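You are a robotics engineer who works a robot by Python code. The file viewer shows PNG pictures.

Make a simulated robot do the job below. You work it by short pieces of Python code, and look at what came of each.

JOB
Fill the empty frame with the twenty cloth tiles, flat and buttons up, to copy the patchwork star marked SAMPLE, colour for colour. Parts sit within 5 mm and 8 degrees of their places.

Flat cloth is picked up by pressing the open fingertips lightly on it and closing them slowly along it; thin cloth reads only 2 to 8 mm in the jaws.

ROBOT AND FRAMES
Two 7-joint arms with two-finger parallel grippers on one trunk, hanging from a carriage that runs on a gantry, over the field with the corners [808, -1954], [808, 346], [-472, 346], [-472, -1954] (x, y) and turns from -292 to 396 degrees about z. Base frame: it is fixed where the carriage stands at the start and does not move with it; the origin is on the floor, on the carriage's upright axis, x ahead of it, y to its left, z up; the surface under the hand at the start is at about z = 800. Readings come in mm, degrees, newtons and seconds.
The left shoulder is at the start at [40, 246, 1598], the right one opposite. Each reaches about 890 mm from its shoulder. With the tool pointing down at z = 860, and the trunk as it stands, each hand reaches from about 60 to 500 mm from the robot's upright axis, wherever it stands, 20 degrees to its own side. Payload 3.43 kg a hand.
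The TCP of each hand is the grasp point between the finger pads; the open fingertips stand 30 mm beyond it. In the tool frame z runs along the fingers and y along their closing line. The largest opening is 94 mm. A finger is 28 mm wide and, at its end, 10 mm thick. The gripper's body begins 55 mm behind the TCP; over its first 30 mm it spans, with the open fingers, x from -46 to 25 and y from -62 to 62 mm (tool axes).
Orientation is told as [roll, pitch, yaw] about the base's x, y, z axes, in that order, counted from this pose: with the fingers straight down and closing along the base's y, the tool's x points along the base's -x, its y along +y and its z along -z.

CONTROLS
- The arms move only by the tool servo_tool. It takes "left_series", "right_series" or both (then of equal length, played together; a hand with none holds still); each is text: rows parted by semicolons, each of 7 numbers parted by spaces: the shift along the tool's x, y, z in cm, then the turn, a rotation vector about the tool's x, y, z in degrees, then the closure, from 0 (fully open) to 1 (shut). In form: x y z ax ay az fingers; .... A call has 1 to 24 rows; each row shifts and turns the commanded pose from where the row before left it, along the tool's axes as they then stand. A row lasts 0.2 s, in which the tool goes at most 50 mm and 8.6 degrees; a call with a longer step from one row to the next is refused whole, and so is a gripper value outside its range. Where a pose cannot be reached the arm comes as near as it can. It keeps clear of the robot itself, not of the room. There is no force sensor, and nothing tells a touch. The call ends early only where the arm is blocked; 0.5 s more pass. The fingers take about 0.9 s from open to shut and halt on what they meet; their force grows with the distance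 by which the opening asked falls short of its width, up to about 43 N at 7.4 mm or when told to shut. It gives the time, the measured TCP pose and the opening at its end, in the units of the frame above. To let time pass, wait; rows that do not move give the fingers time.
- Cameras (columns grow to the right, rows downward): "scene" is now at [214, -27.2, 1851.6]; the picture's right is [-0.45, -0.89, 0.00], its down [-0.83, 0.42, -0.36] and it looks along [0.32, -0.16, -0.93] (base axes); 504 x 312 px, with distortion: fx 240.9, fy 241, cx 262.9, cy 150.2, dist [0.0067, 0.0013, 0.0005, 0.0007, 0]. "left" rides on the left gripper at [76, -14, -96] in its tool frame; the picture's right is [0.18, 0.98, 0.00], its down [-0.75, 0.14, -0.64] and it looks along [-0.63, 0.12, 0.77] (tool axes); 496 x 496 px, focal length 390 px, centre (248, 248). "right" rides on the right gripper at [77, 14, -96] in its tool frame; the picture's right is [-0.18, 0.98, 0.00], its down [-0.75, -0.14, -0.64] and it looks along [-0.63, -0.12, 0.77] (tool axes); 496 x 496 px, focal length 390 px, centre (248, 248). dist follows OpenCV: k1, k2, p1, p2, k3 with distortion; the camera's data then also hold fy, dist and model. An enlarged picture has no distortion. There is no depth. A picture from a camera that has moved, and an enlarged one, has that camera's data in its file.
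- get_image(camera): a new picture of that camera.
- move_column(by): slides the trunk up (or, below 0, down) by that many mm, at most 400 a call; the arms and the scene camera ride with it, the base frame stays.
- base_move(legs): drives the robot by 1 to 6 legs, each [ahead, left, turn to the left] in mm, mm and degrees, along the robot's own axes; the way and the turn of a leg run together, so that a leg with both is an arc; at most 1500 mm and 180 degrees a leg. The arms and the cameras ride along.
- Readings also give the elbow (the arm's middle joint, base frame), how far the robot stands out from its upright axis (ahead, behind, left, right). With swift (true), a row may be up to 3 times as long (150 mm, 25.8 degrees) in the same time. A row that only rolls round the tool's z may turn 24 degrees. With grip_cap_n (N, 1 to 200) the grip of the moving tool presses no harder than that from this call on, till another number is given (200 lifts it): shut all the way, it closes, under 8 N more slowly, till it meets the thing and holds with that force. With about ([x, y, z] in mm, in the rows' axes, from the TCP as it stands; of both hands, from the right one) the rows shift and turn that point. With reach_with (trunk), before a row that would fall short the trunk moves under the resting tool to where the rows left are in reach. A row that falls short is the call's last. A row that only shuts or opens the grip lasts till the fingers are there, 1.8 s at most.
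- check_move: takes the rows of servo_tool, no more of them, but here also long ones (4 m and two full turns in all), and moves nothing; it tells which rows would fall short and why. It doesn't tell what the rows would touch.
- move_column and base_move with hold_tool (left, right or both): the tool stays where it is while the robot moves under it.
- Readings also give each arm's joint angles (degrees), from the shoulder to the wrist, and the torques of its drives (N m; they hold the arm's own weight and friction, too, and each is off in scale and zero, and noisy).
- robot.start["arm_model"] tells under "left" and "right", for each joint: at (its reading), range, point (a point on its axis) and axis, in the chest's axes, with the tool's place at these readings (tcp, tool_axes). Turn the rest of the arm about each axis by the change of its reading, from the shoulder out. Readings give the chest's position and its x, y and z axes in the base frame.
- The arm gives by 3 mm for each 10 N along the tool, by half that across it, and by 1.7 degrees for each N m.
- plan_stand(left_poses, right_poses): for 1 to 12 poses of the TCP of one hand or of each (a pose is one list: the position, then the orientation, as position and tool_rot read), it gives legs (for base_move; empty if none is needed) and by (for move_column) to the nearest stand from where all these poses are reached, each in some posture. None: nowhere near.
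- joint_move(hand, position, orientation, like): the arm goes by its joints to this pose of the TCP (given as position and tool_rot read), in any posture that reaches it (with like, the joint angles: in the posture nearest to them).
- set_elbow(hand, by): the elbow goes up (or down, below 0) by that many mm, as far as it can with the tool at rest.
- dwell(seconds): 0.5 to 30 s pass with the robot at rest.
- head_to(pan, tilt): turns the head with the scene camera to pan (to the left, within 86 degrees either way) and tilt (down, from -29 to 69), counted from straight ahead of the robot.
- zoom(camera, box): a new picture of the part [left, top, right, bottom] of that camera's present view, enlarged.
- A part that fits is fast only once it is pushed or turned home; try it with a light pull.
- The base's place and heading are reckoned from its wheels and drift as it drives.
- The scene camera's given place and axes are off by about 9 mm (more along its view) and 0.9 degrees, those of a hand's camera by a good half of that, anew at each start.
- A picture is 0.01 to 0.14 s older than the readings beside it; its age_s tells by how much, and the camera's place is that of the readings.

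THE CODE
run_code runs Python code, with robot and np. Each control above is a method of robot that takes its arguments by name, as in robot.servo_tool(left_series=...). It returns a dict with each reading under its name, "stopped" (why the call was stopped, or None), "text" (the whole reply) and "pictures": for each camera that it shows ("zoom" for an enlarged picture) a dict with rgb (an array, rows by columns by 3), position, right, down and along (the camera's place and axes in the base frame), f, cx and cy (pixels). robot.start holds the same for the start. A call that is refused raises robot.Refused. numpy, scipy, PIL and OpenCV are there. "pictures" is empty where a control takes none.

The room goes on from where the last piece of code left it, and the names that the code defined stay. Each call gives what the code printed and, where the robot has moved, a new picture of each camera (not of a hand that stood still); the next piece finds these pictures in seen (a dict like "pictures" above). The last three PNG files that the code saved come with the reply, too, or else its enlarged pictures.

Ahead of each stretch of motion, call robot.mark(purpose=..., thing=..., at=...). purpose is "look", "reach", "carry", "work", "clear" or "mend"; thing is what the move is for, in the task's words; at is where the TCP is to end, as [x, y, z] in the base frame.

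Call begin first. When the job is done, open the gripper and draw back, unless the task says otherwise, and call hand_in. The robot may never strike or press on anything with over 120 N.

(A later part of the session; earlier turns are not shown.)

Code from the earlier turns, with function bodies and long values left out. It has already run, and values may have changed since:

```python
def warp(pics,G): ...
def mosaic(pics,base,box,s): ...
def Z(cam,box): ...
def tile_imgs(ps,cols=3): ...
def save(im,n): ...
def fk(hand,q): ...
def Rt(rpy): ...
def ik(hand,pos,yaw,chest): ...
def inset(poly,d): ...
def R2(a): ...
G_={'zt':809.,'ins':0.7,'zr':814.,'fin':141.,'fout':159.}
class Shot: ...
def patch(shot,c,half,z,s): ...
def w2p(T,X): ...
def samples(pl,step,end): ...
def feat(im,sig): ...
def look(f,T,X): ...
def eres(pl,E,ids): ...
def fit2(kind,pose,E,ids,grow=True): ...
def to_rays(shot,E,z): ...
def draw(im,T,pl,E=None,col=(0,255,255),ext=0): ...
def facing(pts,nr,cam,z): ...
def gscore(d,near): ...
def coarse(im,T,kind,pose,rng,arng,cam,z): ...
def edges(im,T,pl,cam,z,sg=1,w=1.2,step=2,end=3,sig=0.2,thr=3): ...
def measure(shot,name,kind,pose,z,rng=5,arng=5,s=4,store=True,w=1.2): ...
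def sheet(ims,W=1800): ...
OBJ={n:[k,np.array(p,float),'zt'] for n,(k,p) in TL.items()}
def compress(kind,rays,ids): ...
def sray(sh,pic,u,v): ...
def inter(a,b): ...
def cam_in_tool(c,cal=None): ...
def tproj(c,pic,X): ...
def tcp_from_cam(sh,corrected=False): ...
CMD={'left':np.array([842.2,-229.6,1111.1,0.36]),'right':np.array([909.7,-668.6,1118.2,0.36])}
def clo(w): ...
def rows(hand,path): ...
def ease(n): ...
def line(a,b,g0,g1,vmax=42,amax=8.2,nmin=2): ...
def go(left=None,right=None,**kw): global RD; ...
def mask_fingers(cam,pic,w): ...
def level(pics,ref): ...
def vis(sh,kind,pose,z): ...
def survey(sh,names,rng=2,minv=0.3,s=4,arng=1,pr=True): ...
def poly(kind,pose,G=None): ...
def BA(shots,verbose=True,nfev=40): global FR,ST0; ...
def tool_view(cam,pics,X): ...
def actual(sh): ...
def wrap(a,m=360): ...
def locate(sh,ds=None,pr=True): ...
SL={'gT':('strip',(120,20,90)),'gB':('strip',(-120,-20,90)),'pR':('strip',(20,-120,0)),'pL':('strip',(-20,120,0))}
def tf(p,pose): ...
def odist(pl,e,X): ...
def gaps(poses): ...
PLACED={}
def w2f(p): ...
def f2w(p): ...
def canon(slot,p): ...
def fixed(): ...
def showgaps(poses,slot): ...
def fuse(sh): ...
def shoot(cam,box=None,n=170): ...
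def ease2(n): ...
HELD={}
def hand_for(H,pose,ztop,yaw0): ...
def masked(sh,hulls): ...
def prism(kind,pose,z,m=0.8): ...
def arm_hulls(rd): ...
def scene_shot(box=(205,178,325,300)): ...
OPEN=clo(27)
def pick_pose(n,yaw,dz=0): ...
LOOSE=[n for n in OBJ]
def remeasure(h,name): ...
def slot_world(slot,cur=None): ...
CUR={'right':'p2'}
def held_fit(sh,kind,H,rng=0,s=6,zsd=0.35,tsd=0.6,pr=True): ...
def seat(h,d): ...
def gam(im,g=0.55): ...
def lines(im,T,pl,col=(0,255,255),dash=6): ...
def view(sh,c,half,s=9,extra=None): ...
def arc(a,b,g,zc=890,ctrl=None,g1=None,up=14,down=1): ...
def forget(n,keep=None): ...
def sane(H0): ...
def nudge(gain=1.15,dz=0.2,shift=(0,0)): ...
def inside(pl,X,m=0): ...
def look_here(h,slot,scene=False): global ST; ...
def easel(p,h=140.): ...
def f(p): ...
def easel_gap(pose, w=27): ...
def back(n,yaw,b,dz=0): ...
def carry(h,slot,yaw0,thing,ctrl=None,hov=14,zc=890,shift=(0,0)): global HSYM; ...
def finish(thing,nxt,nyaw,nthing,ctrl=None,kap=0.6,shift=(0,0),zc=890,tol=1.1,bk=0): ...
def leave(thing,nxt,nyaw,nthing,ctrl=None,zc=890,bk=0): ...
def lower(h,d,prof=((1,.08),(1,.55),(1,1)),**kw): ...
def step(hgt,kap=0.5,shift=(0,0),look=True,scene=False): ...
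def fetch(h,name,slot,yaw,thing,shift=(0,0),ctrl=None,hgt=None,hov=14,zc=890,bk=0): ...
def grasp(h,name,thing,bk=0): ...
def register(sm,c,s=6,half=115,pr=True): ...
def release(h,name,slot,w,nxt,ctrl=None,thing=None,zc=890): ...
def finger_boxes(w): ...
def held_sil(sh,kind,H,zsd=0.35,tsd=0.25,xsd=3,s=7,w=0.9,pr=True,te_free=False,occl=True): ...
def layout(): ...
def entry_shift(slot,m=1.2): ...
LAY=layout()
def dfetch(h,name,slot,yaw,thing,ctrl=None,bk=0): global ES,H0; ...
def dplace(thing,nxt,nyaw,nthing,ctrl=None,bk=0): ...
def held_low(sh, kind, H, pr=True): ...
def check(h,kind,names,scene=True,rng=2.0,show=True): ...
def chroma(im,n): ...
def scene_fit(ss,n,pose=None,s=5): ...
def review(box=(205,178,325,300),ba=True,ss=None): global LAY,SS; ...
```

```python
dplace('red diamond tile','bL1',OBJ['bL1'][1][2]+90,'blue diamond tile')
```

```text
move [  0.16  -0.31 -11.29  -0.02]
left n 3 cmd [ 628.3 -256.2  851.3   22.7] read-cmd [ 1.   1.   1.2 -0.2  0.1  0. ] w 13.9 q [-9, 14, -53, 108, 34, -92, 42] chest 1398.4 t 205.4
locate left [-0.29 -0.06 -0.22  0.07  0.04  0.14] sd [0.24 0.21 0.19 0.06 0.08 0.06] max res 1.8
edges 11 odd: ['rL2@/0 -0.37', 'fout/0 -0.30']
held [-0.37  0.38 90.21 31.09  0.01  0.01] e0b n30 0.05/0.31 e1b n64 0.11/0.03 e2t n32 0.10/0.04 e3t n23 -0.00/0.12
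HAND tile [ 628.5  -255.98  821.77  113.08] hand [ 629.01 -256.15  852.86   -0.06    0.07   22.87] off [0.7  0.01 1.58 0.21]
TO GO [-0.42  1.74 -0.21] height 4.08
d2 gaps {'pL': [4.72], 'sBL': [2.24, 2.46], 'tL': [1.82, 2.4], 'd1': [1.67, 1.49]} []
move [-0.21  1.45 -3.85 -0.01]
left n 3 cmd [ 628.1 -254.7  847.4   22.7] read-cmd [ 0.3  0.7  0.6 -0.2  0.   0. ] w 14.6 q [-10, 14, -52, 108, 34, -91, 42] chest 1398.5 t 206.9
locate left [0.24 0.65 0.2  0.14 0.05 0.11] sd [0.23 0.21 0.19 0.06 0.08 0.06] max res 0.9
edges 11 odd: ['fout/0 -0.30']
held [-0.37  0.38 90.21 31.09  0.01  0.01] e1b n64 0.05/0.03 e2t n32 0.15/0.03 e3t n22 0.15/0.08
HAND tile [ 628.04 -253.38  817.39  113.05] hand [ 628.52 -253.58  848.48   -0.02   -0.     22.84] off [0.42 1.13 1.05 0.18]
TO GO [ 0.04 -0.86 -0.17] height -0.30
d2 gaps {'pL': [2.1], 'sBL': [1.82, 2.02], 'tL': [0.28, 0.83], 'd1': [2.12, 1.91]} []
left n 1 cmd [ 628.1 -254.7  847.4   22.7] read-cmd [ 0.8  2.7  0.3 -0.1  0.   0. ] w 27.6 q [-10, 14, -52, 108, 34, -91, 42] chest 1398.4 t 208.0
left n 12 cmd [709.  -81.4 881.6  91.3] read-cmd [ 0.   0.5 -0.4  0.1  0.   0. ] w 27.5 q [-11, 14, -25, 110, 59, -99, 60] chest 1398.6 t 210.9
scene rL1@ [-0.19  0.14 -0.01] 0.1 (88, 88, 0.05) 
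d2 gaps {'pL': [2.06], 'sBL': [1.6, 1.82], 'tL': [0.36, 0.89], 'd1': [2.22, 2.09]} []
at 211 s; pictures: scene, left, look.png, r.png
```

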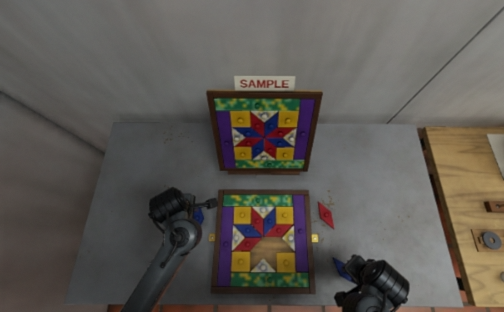

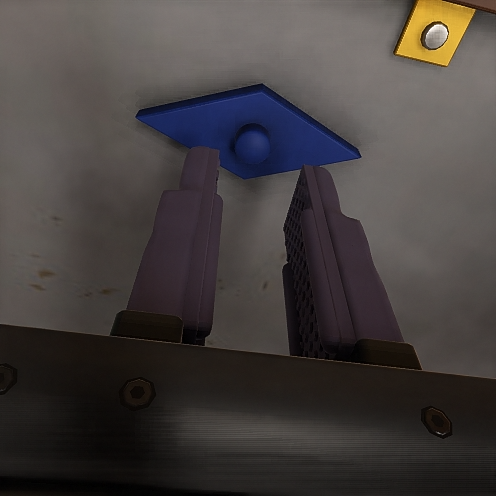

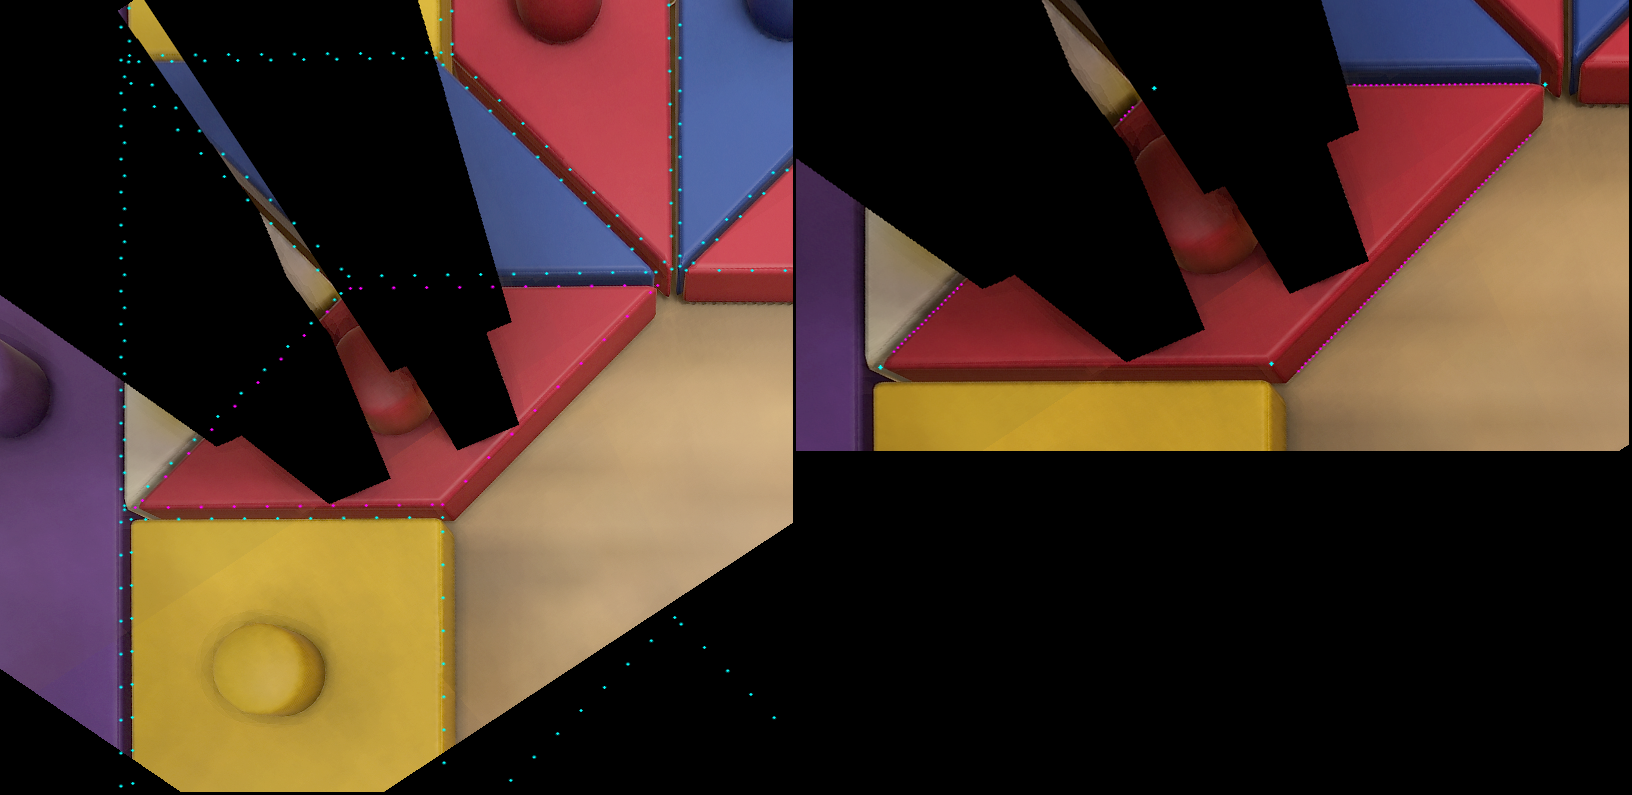

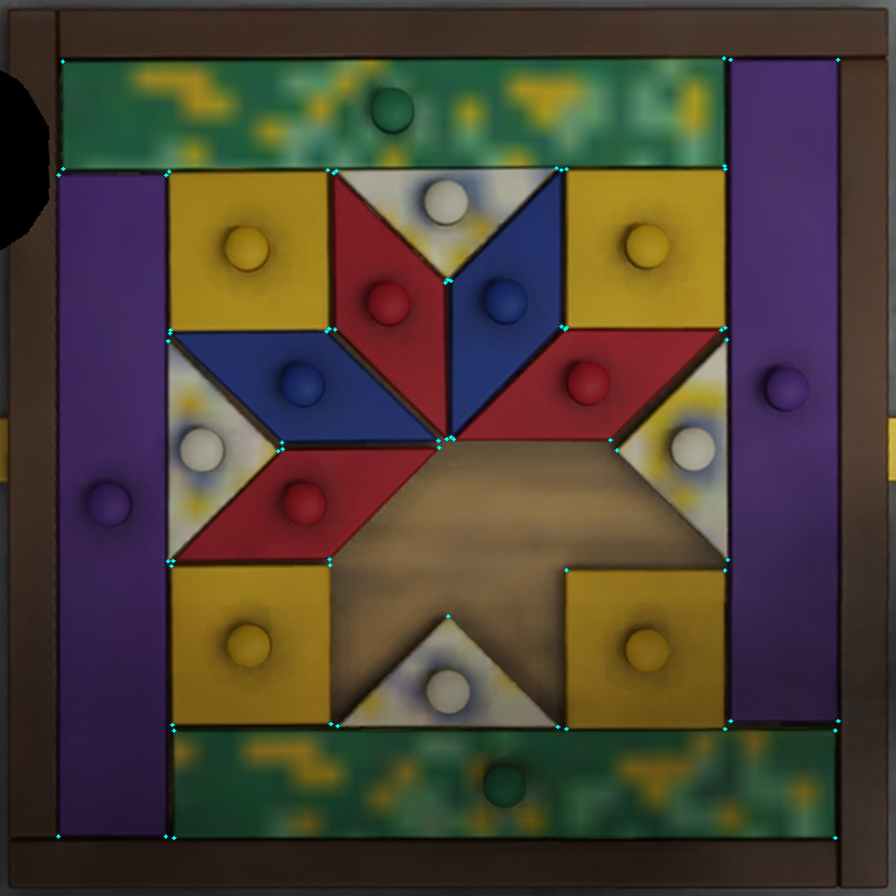

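```python
dfetch('right','bR2','d5',-22.5,'blue diamond tile')
```

```text
right bR2 [0.5  0.14 0.14] -0.38 (75, 100, 0.05) vis 0.85 
locate right [-0.69  0.53  1.24 -0.03  0.   -0.05] sd [0.36 0.36 0.46 0.1  0.1  0.1 ] max res 1.8
tile [ 552.75 -560.06   41.12] model [ 552.64 -560.1    40.99] off [-0.45  1.64  1.78  0.26]
right n 5 cmd [ 553.1 -561.1  839.1  -49. ] read-cmd [-1.8  0.9  0.4  0.   0.1  0.2] w 14.0 q [-44, -8, 0, 123, 26, -77, 18] chest 1398.6 t 213.8
expected [ 0.46  1.43 89.81 30.5   0.    0.  ]
held [-0.14 -0.28 89.89 30.53  0.01 -0.01] e0b n62 -0.00/0.23 e1b n63 0.53/0.35 e2t n28 -0.00/0.02 e3t n29 0.00/0.05
right n 12 cmd [ 628.9 -353.6  861.7  -22.8] read-cmd [ 0.7  0.4  1.5  0.1  0.3 -0. ] w 14.0 q [-11, 14, -49, 111, 22, -93, 52] chest 1398.6 t 216.6
locate right [-0.28  0.03 -0.45  0.04  0.03  0.01] sd [0.2  0.23 0.19 0.06 0.07 0.05] max res 1.0
edges 13 odd: []
held [-0.21  0.07 89.76 30.48  0.03 -0.02] e0b n64 0.05/0.05 e1b n64 0.11/0.07 e2t n27 0.05/0.13 e3t n29 0.05/0.02
HAND tile [ 629.01 -353.35  832.45   66.94] hand [ 629.28 -353.62  862.93    0.14    0.27  -22.81] off [ 0.4   0.02  1.2  -0.02]
TO GO [-1.37 -0.76  0.06] height 14.77
d5 gaps {'pR': [3.56], 'sBR': [4.76, 4.21], 'tR': [0.49, 1.33], 'd6': [1.82, 1.55]} []
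entry shift [-0.    1.27] sane True
at 217 s; pictures: scene, right, look.png
```

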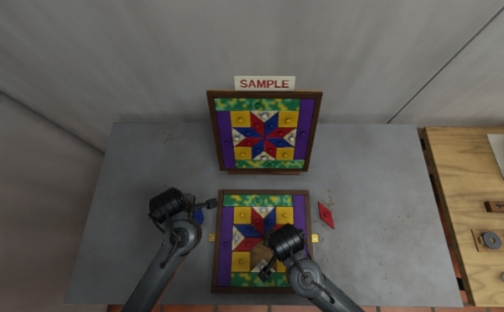

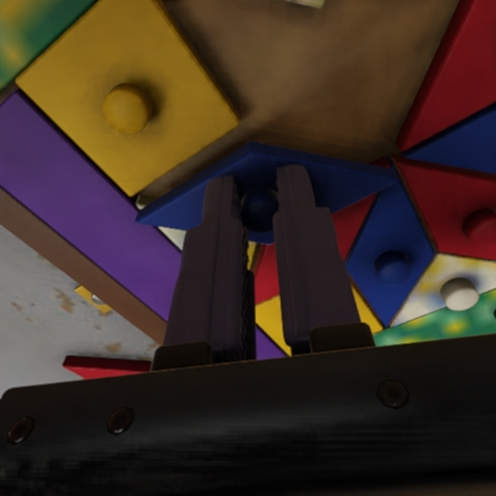

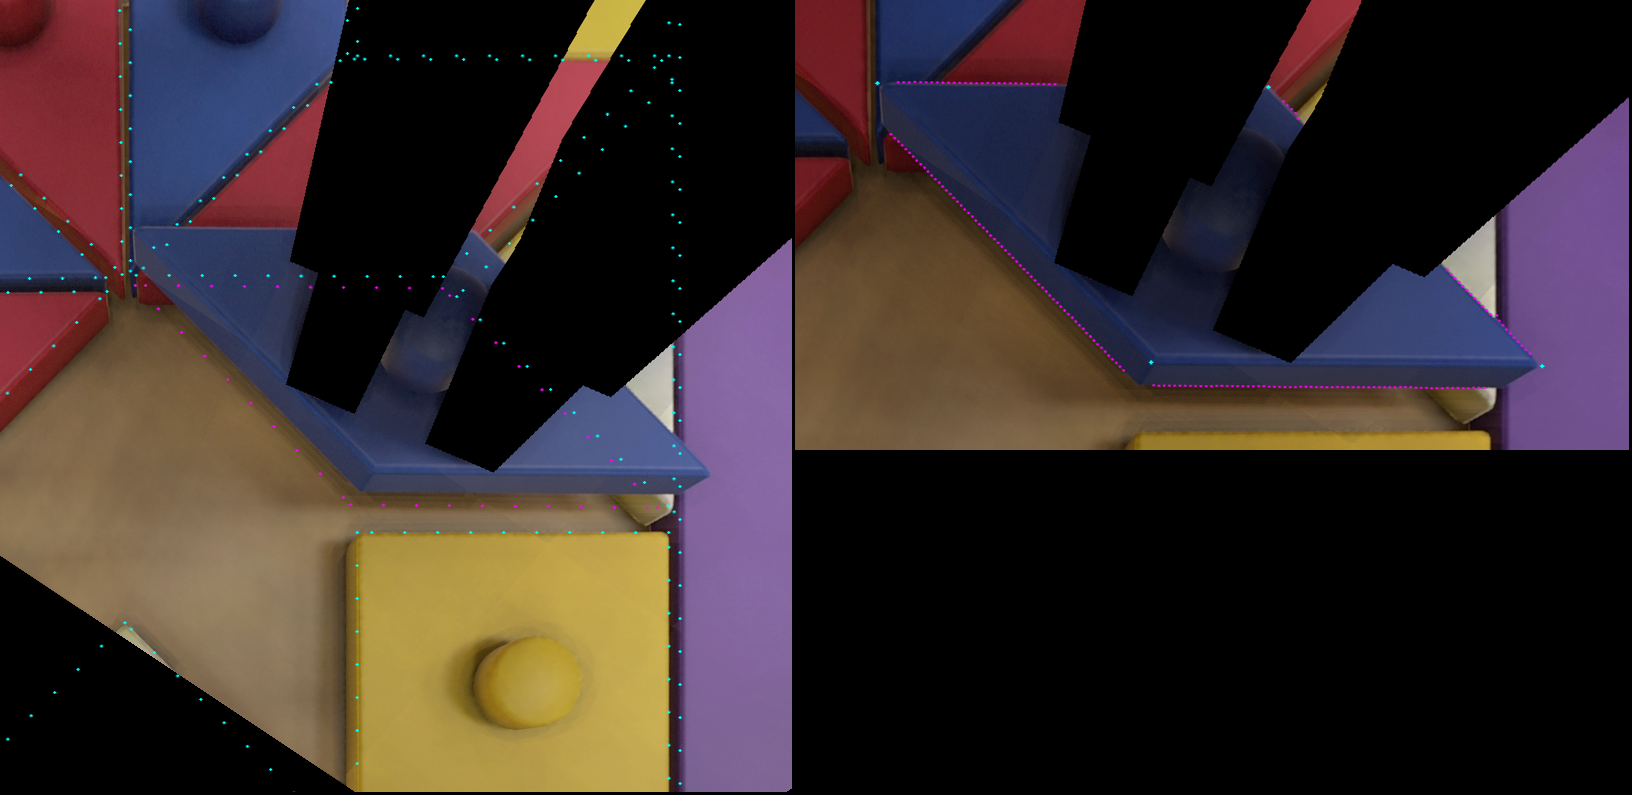

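```python
dplace('blue diamond tile','rR1',OBJ['rR1'][1][2]-90,'red diamond tile')
```

```text
move [ -0.67  -0.23 -11.77   0.  ]
right n 3 cmd [ 628.2 -353.9  850.   -22.8] read-cmd [-0.1  0.6  2.   0.2  0.3 -0. ] w 14.0 q [-12, 14, -49, 109, 22, -91, 51] chest 1398.6 t 217.4
locate right [-0.27  0.46 -0.46  0.05  0.03 -0.01] sd [0.19 0.21 0.18 0.06 0.07 0.05] max res 1.2
edges 13 odd: ['fout/2 -0.27']
held [-0.21  0.07 89.76 30.48  0.02 -0.01] e0b n64 0.05/0.04 e1b n6 0.05/0.24 e2t n27 0.10/0.13 e3t n30 0.05/0.03
HAND tile [ 628.1  -352.07  821.05   66.94] hand [ 628.38 -352.37  851.52    0.19    0.31  -22.82] off [ 0.17  1.51  1.57 -0.02]
TO GO [-0.46 -2.05  0.06] height 3.37
d5 gaps {'pR': [4.85], 'sBR': [3.84, 3.29], 'tR': [2.04, 2.88], 'd6': [2.74, 2.45]} []
move [ 0.24 -1.74 -3.45  0.  ]
right n 3 cmd [ 628.4 -355.6  846.5  -22.8] read-cmd [-0.   2.1  1.5  0.1  0.3 -0. ] w 14.6 q [-12, 14, -48, 109, 22, -90, 51] chest 1398.6 t 218.4
locate right [-0.24 -0.49  0.02  0.05 -0.04 -0.06] sd [0.2  0.21 0.17 0.06 0.07 0.05] max res 1.1
edges 12 odd: []
held [-0.21  0.07 89.76 30.48  0.02 -0.01] e0b n63 -0.16/0.10 e1b n31 -0.05/0.04 e2t n27 0.45/0.06 e3t n29 0.20/0.03
HAND tile [ 627.99 -353.84  817.9    66.91] hand [ 628.25 -354.09  848.38    0.11    0.24  -22.85] off [-0.2   1.53  1.87 -0.06]
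TO GO [-0.35 -0.27  0.09] height 0.22
d5 gaps {'pR': [3.08], 'sBR': [3.75, 3.16], 'tR': [0.85, 1.72], 'd6': [2.85, 2.53]} []
right n 1 cmd [ 628.4 -355.6  846.5  -22.8] read-cmd [ 0.1  2.1  1.3  0.   0.2 -0. ] w 27.6 q [-12, 14, -48, 108, 22, -90, 51] chest 1398.6 t 219.2
right n 9 cmd [ 722.6 -516.5  881.3  -62.6] read-cmd [-0.4 -0.7  1.7  0.2  0.  -0.1] w 27.6 q [-13, 8, -18, 112, 34, -97, 48] chest 1398.6 t 221.5
scene bR2@ [ 0.53 -0.27  0.14] -0.12 (88, 88, 0.06) MOVED
d5 gaps {'pR': [2.82], 'sBR': [4.3, 3.8], 'tR': [0.34, 1.06], 'd6': [2.27, 2.05]} []
at 221 s; pictures: scene, right, look.png, r.png
```

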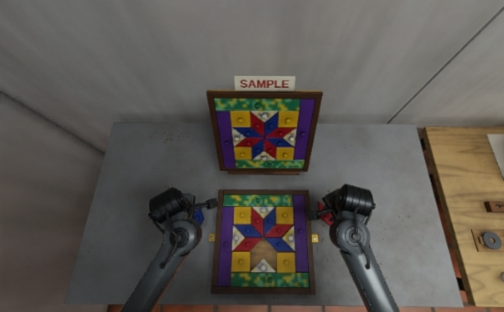

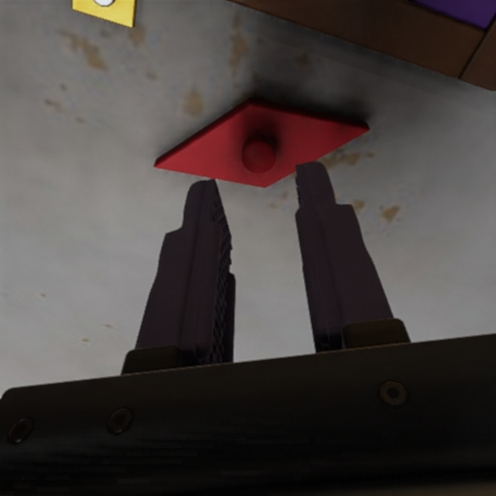

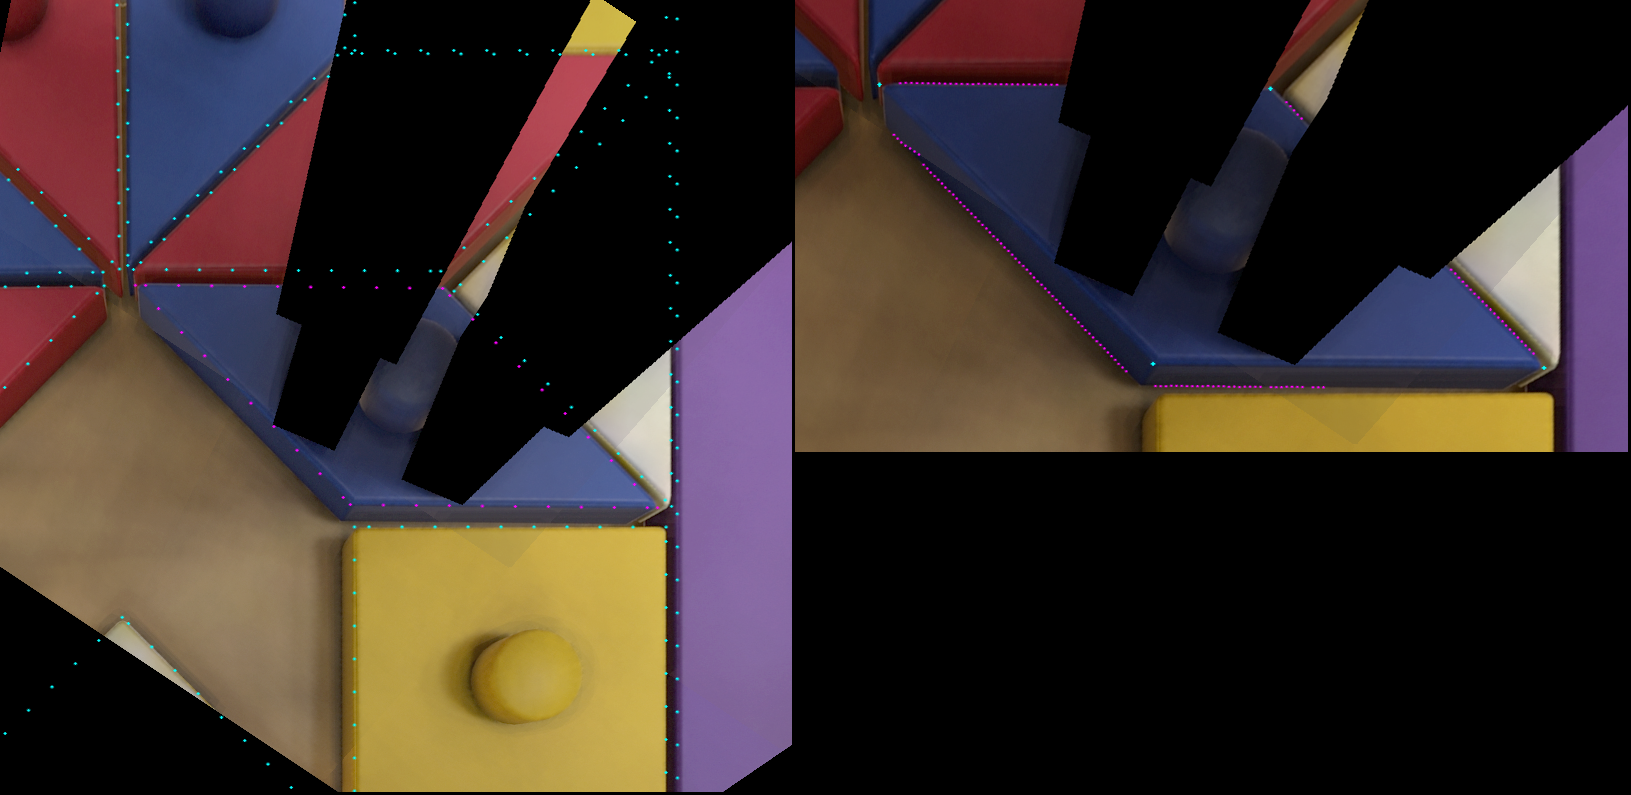

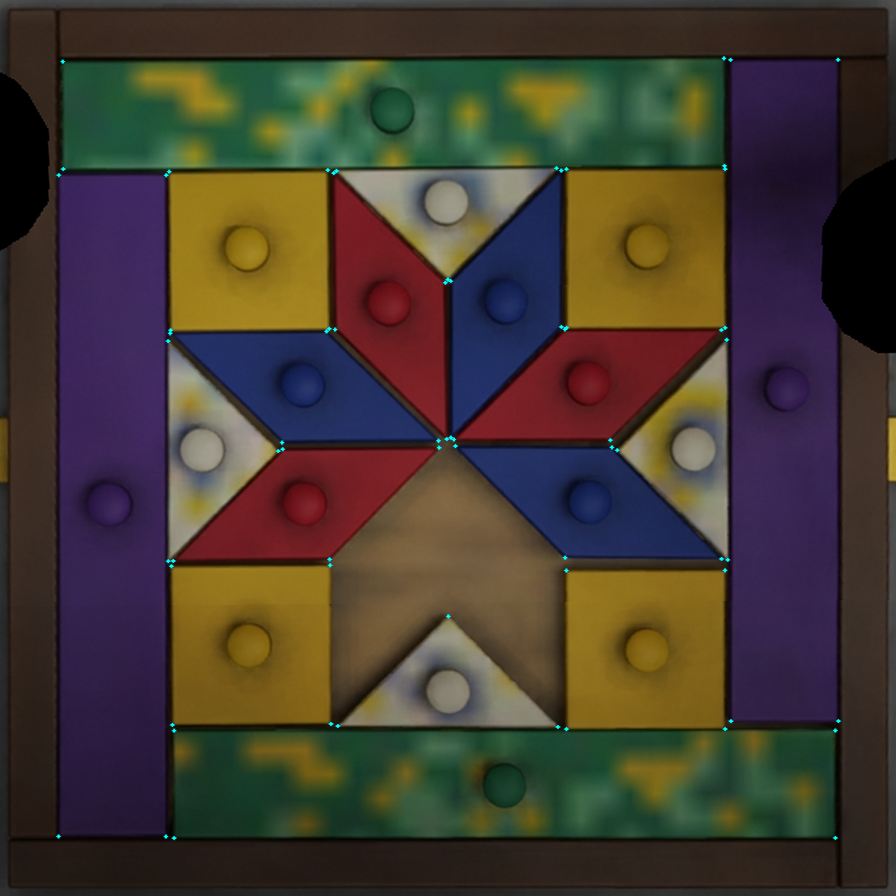

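```python
dfetch('left','bL1','d3',67.5,'blue diamond tile')
```

```text
left bL1 [-0.16 -1.14  0.07] -0.37 (80, 100, 0.07) vis 0.85 
locate left [ 0.26  0.06  1.45  0.12 -0.01 -0.01] sd [0.36 0.34 0.44 0.1  0.1  0.1 ] max res 1.3
tile [708.94 -80.81   1.27] model [708.97 -80.82   1.22] off [-0.16  0.24  1.84 -0.08]
left n 5 cmd [709.1 -81.3 839.1  91.3] read-cmd [ 1.2  0.6 -0.   0.  -0.1 -0.1] w 14.0 q [-12, 4, -18, 103, 58, -90, 51] chest 1398.5 t 223.7
expected [  0.7    1.06 -90.    30.5    0.     0.  ]
held [  0.93   0.64 -93.74  30.45   0.01  -0.  ] e0t n32 -0.04/0.46 e1t n3 0.05/0.06 e2b n54 0.00/0.57 e3b n31 0.27/0.52
left n 12 cmd [ 599.3 -285.5  861.9   71.5] read-cmd [-0.5  0.1 -0.5 -0.2  0.  -0. ] w 14.0 q [-3, 15, -68, 108, 50, -94, 90] chest 1398.6 t 226.6
locate left [ 0.69  1.   -0.03 -0.01  0.07  0.18] sd [0.2  0.19 0.18 0.07 0.06 0.04] max res 1.7
edges 14 odd: ['bL2@/0 0.25', 'fout/1 -0.30']
held [  0.43   0.31 -93.26  30.46  -0.     0.01] e0t n33 -0.16/0.39 e2b n55 -0.25/0.50 e3b n31 0.13/0.39
HAND tile [ 599.37 -284.58  831.5   -21.6 ] hand [ 599.52 -285.04  861.96   -0.04    0.08   71.67] off [0.22 0.43 0.07 0.15]
TO GO [-0.94  1.6  -0.62] height 13.78
d3 gaps {'gB': [3.81], 'sBL': [3.14, 2.58], 'tB': [2.0, 0.88], 'd2': [2.55, 2.22]} []
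entry shift [ 0.9 -0.9] sane True
at 227 s; pictures: scene, left, look.png
```

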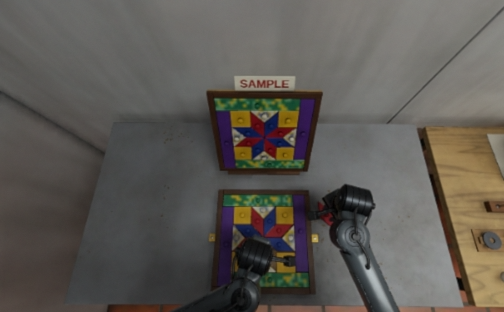

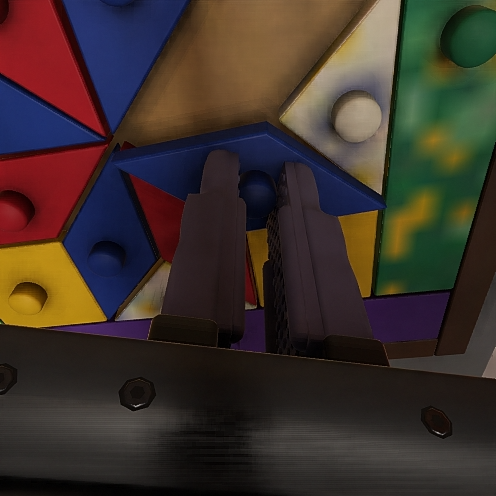

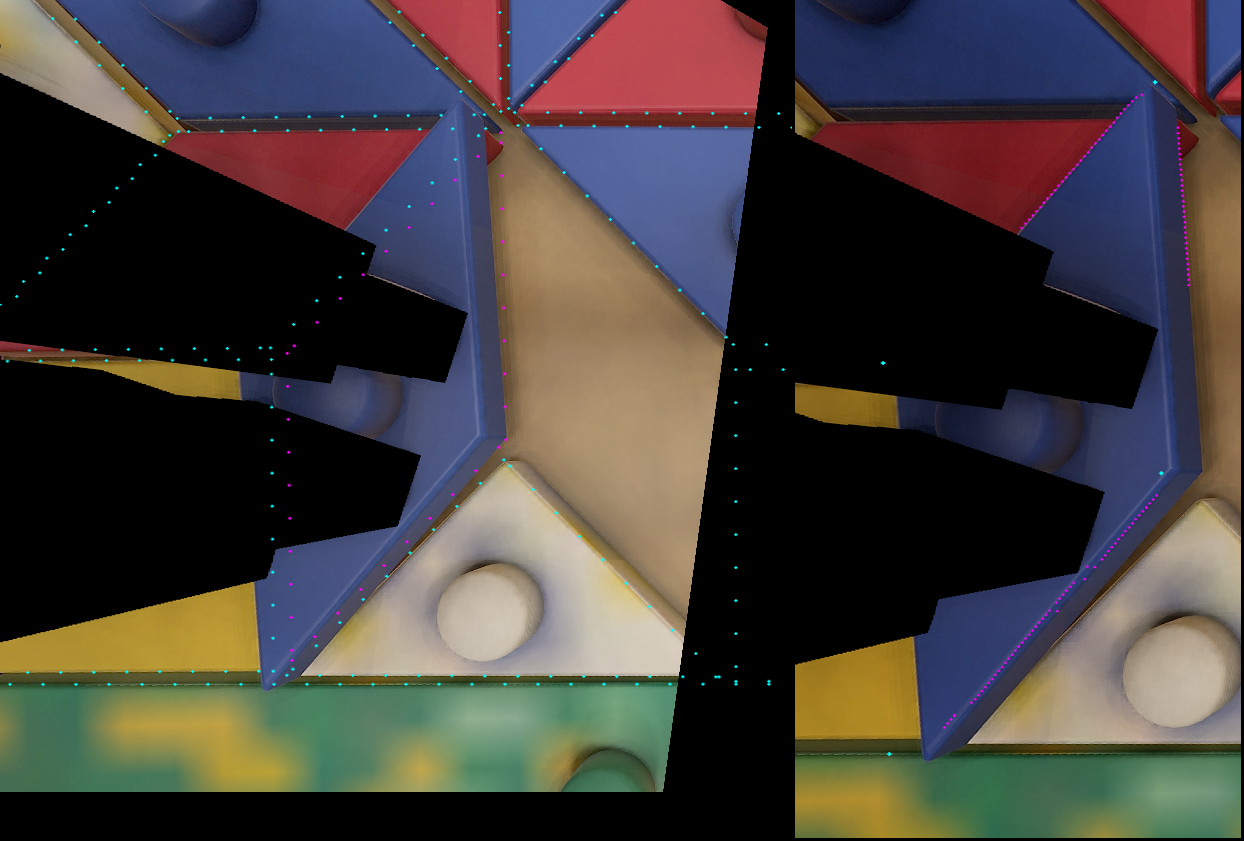

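```python
H=np.array([0.3,0.3,-90,30.5,0,0])
for w_ in (2.0,1.2,0.7):
    H,w,im=held_sil(ST['sh'],'dia',H,zsd=1.0,tsd=1,w=w_)
save(im,'h.png'); print(H,w)
```

```text
held [ -1.85   0.47 -90.1   30.29  -0.25   0.21] e0t n32 0.00/0.11 e1t n22 -0.00/0.04 e2b n62 0.54/0.70 e3b n64 0.00/0.02
held [ -1.84   0.46 -90.11  30.3   -0.26   0.26] e0t n32 0.01/0.11 e1t n22 -0.00/0.04 e2b n59 0.01/0.38 e3b n64 -0.00/0.02
held [ -1.81   0.44 -90.09  30.32  -0.22   0.35] e0t n32 0.00/0.11 e1t n23 -0.00/0.04 e2b n60 0.00/0.25 e3b n64 -0.00/0.02
[ -1.81376915   0.44248561 -90.08860025  30.32356537  -0.21667143   0.34886169] [ 598.53440812 -286.6683664   831.63448485  -18.41931256]
at 227 s; pictures: h.png
```

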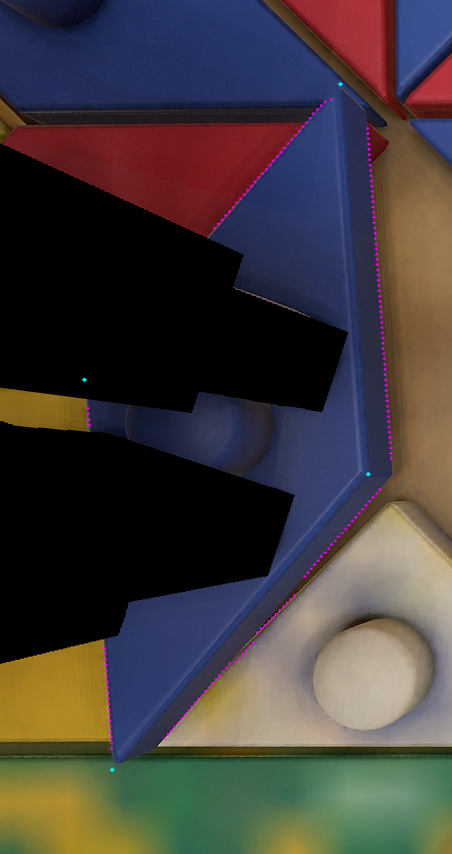

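```python
H[4:]=0; H[3]=30.45
H,w,im=held_sil(ST['sh'],'dia',H,zsd=0.2,tsd=0.1,w=0.7)
HELD['left']=H.copy(); H0=H.copy()
look_here('left','d3')
robot.mark(purpose='carry',thing='blue diamond tile',at=[float(ST['t'][0]),float(ST['t'][1]),float(G_['zf']+H[3])])
step(11,0.5,ES*0.8); print(sane(H0))
```

```text
held [ -1.78   0.38 -89.96  30.42  -0.     0.01] e0t n32 0.00/0.10 e1t n23 0.00/0.05 e2b n60 -0.00/0.23 e3b n64 0.00/0.03
locate left [ 0.59  0.92 -0.01 -0.01  0.05  0.17] sd [0.2  0.2  0.18 0.07 0.06 0.04] max res 1.6
edges 13 odd: []
held [ -1.76   0.35 -89.96  30.41  -0.01   0.02] e0t n32 0.02/0.10 e1t n23 -0.00/0.06 e2b n62 0.03/0.29 e3b n64 0.00/0.03
HAND tile [ 598.56 -286.72  831.56  -18.29] hand [ 599.42 -285.11  861.97   -0.07    0.07   71.66] off [0.12 0.35 0.09 0.14]
TO GO [-0.13  3.74 -3.92] height 13.85
d3 gaps {'gB': [1.98], 'sBL': [8.04, 4.2], 'tB': [0.13, -4.22], 'd2': [5.21, 1.64]} []
move [ 0.48  2.95 -3.15 -3.72]
left n 3 cmd [ 599.8 -282.5  858.7   67.8] read-cmd [-0.7  0.7 -0.5 -0.1  0.1  0.1] w 14.0 q [-4, 16, -66, 108, 49, -93, 86] chest 1398.6 t 227.4
locate left [0.29 1.   0.42 0.03 0.02 0.14] sd [0.21 0.2  0.18 0.08 0.06 0.04] max res 1.5
edges 13 odd: ['bL2@/0 lost']
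held [ -1.65   0.28 -89.98  30.41  -0.01   0.02] e0t n32 -0.01/0.02 e1t n23 0.01/0.03 e2b n64 -0.00/0.02 e3b n64 -0.00/0.03
HAND tile [ 598.67 -283.1   828.83  -21.84] hand [ 599.54 -281.62  859.24   -0.03    0.09   68.15] off [-0.23  0.9   0.51  0.35]
TO GO [-0.24  0.12 -0.38] height 11.12
d3 gaps {'gB': [3.19], 'sBL': [1.44, 1.12], 'tB': [2.55, 1.67], 'd2': [1.93, 1.84]} []
True
at 227 s; pictures: scene, left, look.png
```

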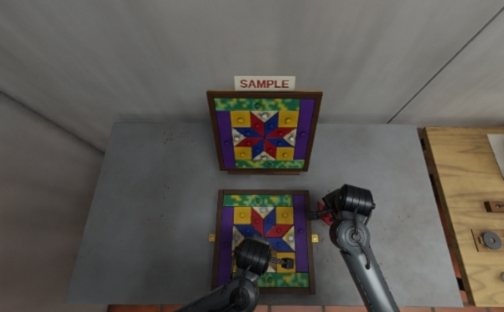

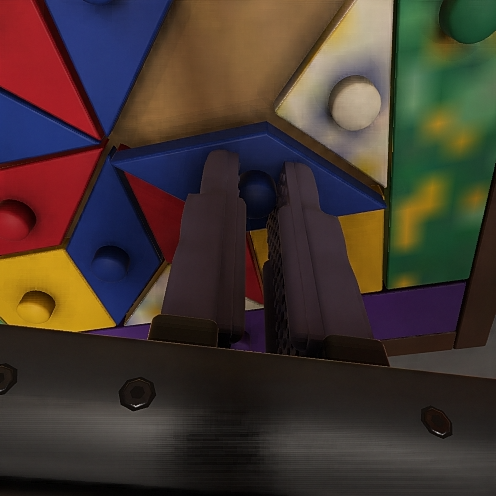

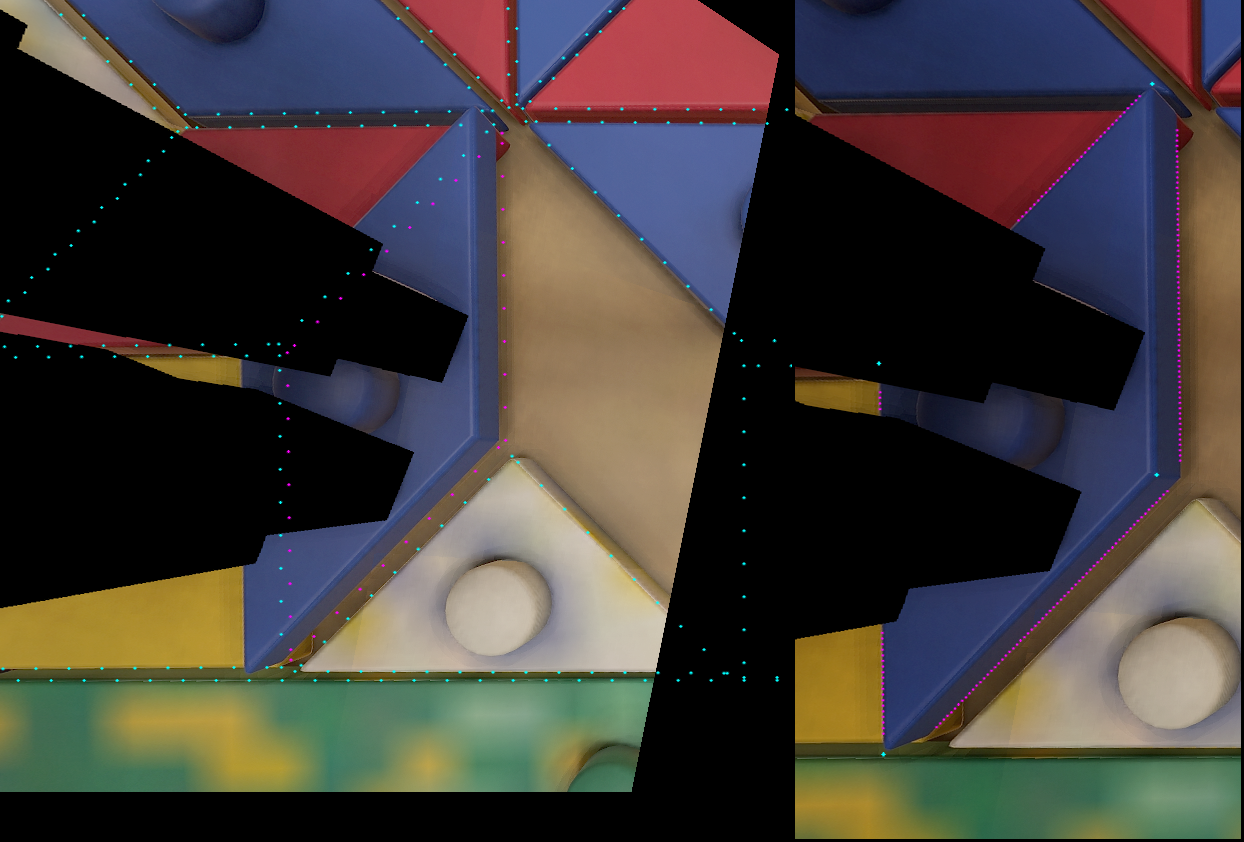

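```python
def last(thing,tgt,tol=1.3):
    h,slot=ST['h'],ST['slot']; w,t=ST['w'],ST['t']
    if abs(w[2]-G_['zf'])>1.1 or np.linalg.norm((t-w[[0,1,3]])[:2])>tol or abs(t[2]-w[3])>0.8 or max(abs(HELD[h][4:]))>1: print('NOT RELEASED'); return False
    name=CUR[h]
    pa=arc(CMD[h],tgt,OPEN,zc=tgt[2],down=0)
    for i,q in enumerate(pa):
        if i>=2: q[4]=max(0,OPEN*(1-(i-1)/4))
    ck=robot.check_move(**{h+'_series':rows(h,pa)})['text']
    if 'every row' not in ck: print(ck); return False
    robot.mark(purpose='clear',thing=thing,at=[float(v) for v in tgt[:3]])
    go(**{h:[np.r_[CMD[h],OPEN]]})
    OBJ[name+'@']=[OBJ[name][0],np.array(w)[[0,1,3]],'zf']; PLACED[slot]=name+'@'; LOOSE.remove(name)
    go(**{h:pa}); review(); return True
step(3,0.5,ES*0.6)
if sane(H0) and ST['w'][2]-G_['zf']<4.6:
    step(-0.3,0.6)
    last('blue diamond tile',np.array([600,-40,940,35.]))
else: print('HOLD')
```

```text
move [ 0.01 -0.22 -8.21 -0.18]
left n 3 cmd [ 599.8 -282.7  850.5   67.6] read-cmd [-0.7  1.3 -0.2  0.   0.2 -0.1] w 14.0 q [-6, 14, -65, 107, 48, -92, 84] chest 1398.6 t 228.7
locate left [0.26 0.97 0.01 0.01 0.01 0.13] sd [0.19 0.19 0.18 0.08 0.06 0.04] max res 2.0
edges 13 odd: ['bL2@/0 0.45', 'bL2@/2 0.25']
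held [ -1.65   0.28 -89.98  30.41  -0.01   0.01] e0t n32 0.05/0.02 e1t n23 -0.05/0.04 e2b n64 -0.00/0.03 e3b n64 0.05/0.03
HAND tile [ 598.73 -283.07  820.28  -22.33] hand [ 599.62 -281.58  850.69   -0.04    0.13   67.65] off [-0.17  1.16  0.17  0.04]
TO GO [-0.29  0.09  0.11] height 2.57
d3 gaps {'gB': [3.42], 'sBL': [0.98, 1.16], 'tB': [2.55, 2.15], 'd2': [1.8, 2.19]} []
move [-0.61  0.49 -3.18  0.  ]
left n 3 cmd [ 599.2 -282.3  847.3   67.6] read-cmd [ 0.4  0.1  2.2  0.   0.2 -0.1] w 14.1 q [-6, 14, -64, 106, 48, -91, 84] chest 1398.6 t 229.5
locate left [-0.02  1.45 -0.61 -0.03 -0.01  0.16] sd [0.19 0.19 0.18 0.08 0.05 0.04] max res 2.2
edges 13 odd: ['bL2@/0 0.38', 'bL2@/2 0.35']
held [ -1.65   0.28 -89.98  30.41  -0.01   0.01] e0t n32 -0.05/0.02 e1t n23 -0.05/0.01 e3b n64 0.11/0.03
HAND tile [ 598.76 -283.08  818.31  -22.34] hand [ 599.66 -281.58  848.72   -0.03    0.13   67.65] off [0.47 0.67 1.39 0.03]
TO GO [-0.33  0.1   0.12] height 0.60
d3 gaps {'gB': [3.46], 'sBL': [0.99, 1.17], 'tB': [2.57, 2.18], 'd2': [1.78, 2.18]} []
left n 1 cmd [ 599.2 -282.3  847.3   67.6] read-cmd [ 0.3 -0.   2.1  0.   0.2 -0.1] w 27.5 q [-6, 14, -64, 106, 48, -91, 84] chest 1398.6 t 230.2
left n 9 cmd [600. -40. 940.  35.] read-cmd [-1.8  1.8  0.7 -0.1  0.1 -0.1] w 93.9 q [-29, 30, -26, 135, 65, -102, 8] chest 1398.3 t 232.5
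scene bL1@ [-0.05  0.16  0.07] -0.13 (88, 88, 0.07) 
d3 gaps {'gB': [3.41], 'sBL': [0.88, 1.0], 'tB': [2.72, 2.3], 'd2': [1.67, 1.96]} []
at 232 s; pictures: scene, left, look.png, r.png
```

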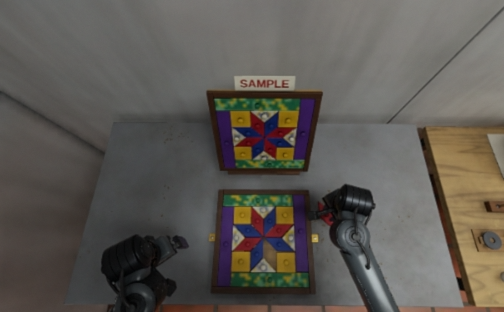

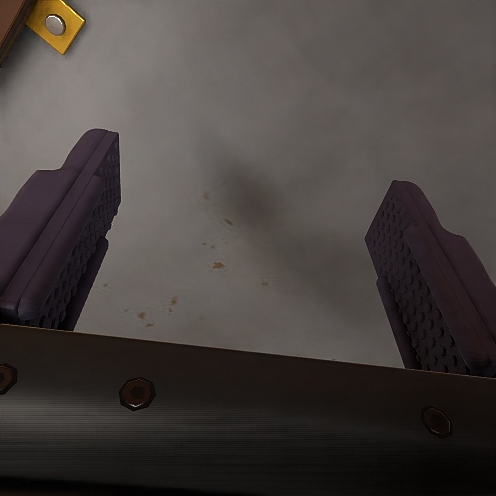

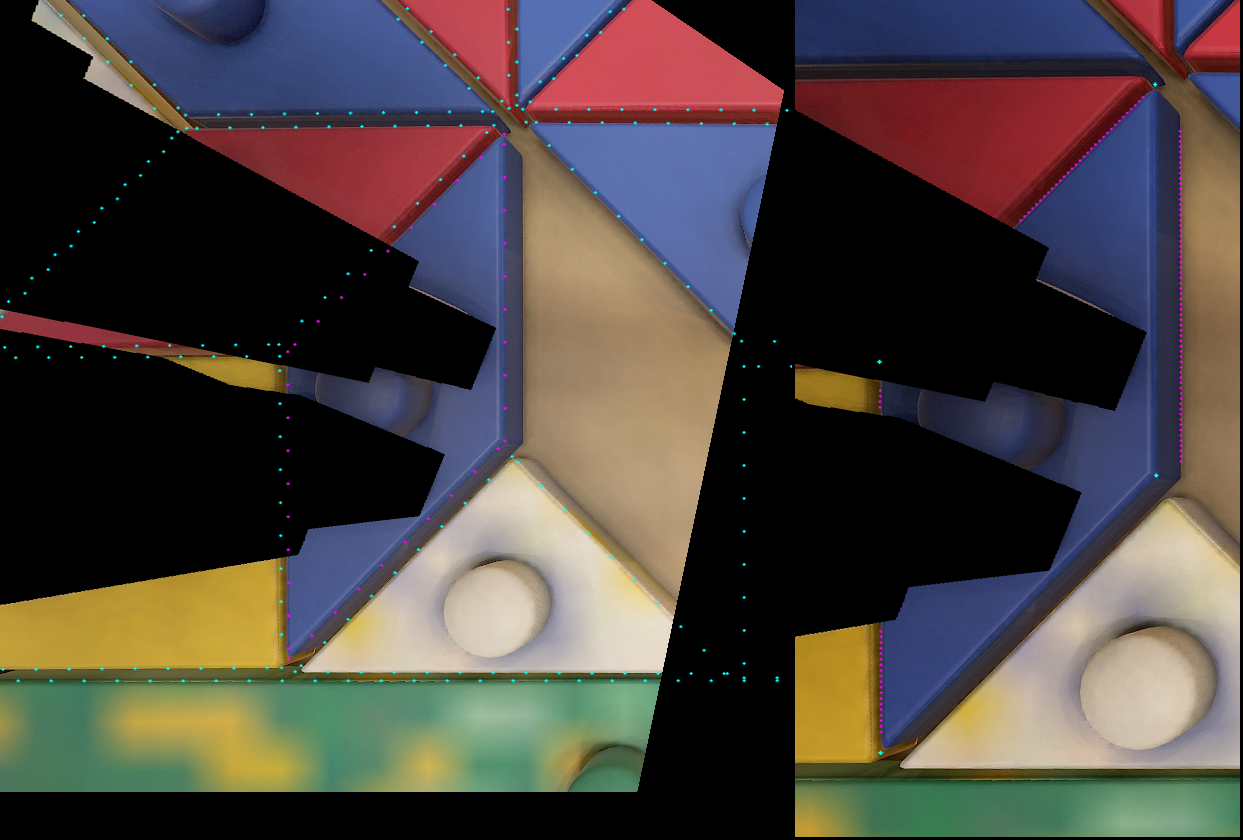

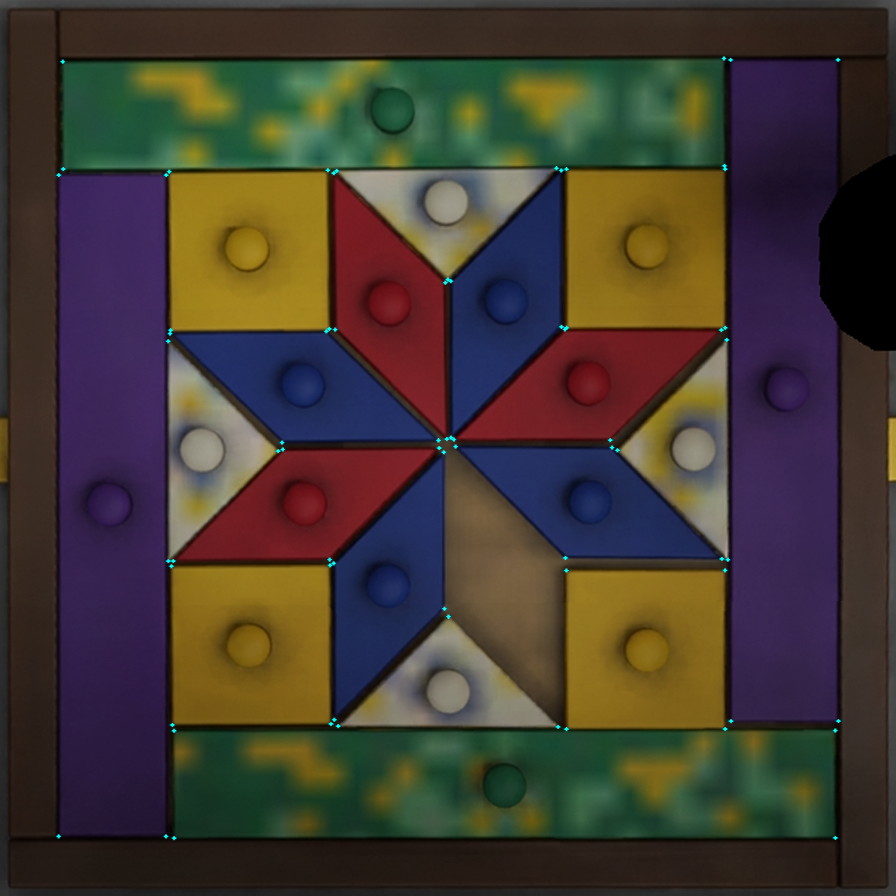

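```python
print(grasp('right','rR1','red diamond tile'))
print(HELD['right'], LAY['d4'], SL['d4'])
showgaps(LAY,'d4')
```

```text
right rR1 [ 0.02  0.44 -0.35] -0.43 (81, 100, 0.04) vis 0.90 
right fout [-2.    0.29  0.11] -0.0 (26, 312, 0.07) vis 0.09 
locate right [-0.37 -0.05  0.9  -0.08  0.02 -0.03] sd [0.36 0.31 0.38 0.1  0.1  0.09] max res 2.6
tile [ 722.01 -516.37   27.  ] model [ 722.3  -516.05   27.35] off [-0.32 -0.09  2.89  0.02]
right n 5 cmd [ 722.7 -516.4  838.5  -62.6] read-cmd [ 0.   1.2  1.7  0.2 -0.1 -0.1] w 14.1 q [-14, 4, -14, 104, 33, -90, 44] chest 1398.2 t 234.7
expected [-0.37  0.11 90.11 31.    0.    0.  ]
held [-1.04 -0.4  89.6  30.75 -0.02 -0.  ] e0b n62 0.05/0.37 e1b n64 0.05/0.08 e2t n27 0.05/0.02 e3t n29 0.05/0.03
True
[-1.03903065 -0.3983618  89.60289395 30.75314022 -0.02309302 -0.00417971] [-48.90486892 -20.28675003 202.22173541] ('dia', (np.float64(-50.00000000000001), np.float64(-20.710678118654748), 202.5))
d4 gaps {'gB': [3.58], 'sBR': [1.73, 2.01], 'tB': [2.22, 2.17], 'd3': [1.68, 2.14], 'd5': [2.13, 2.26]} []
at 235 s; pictures: scene, right, look.png
```

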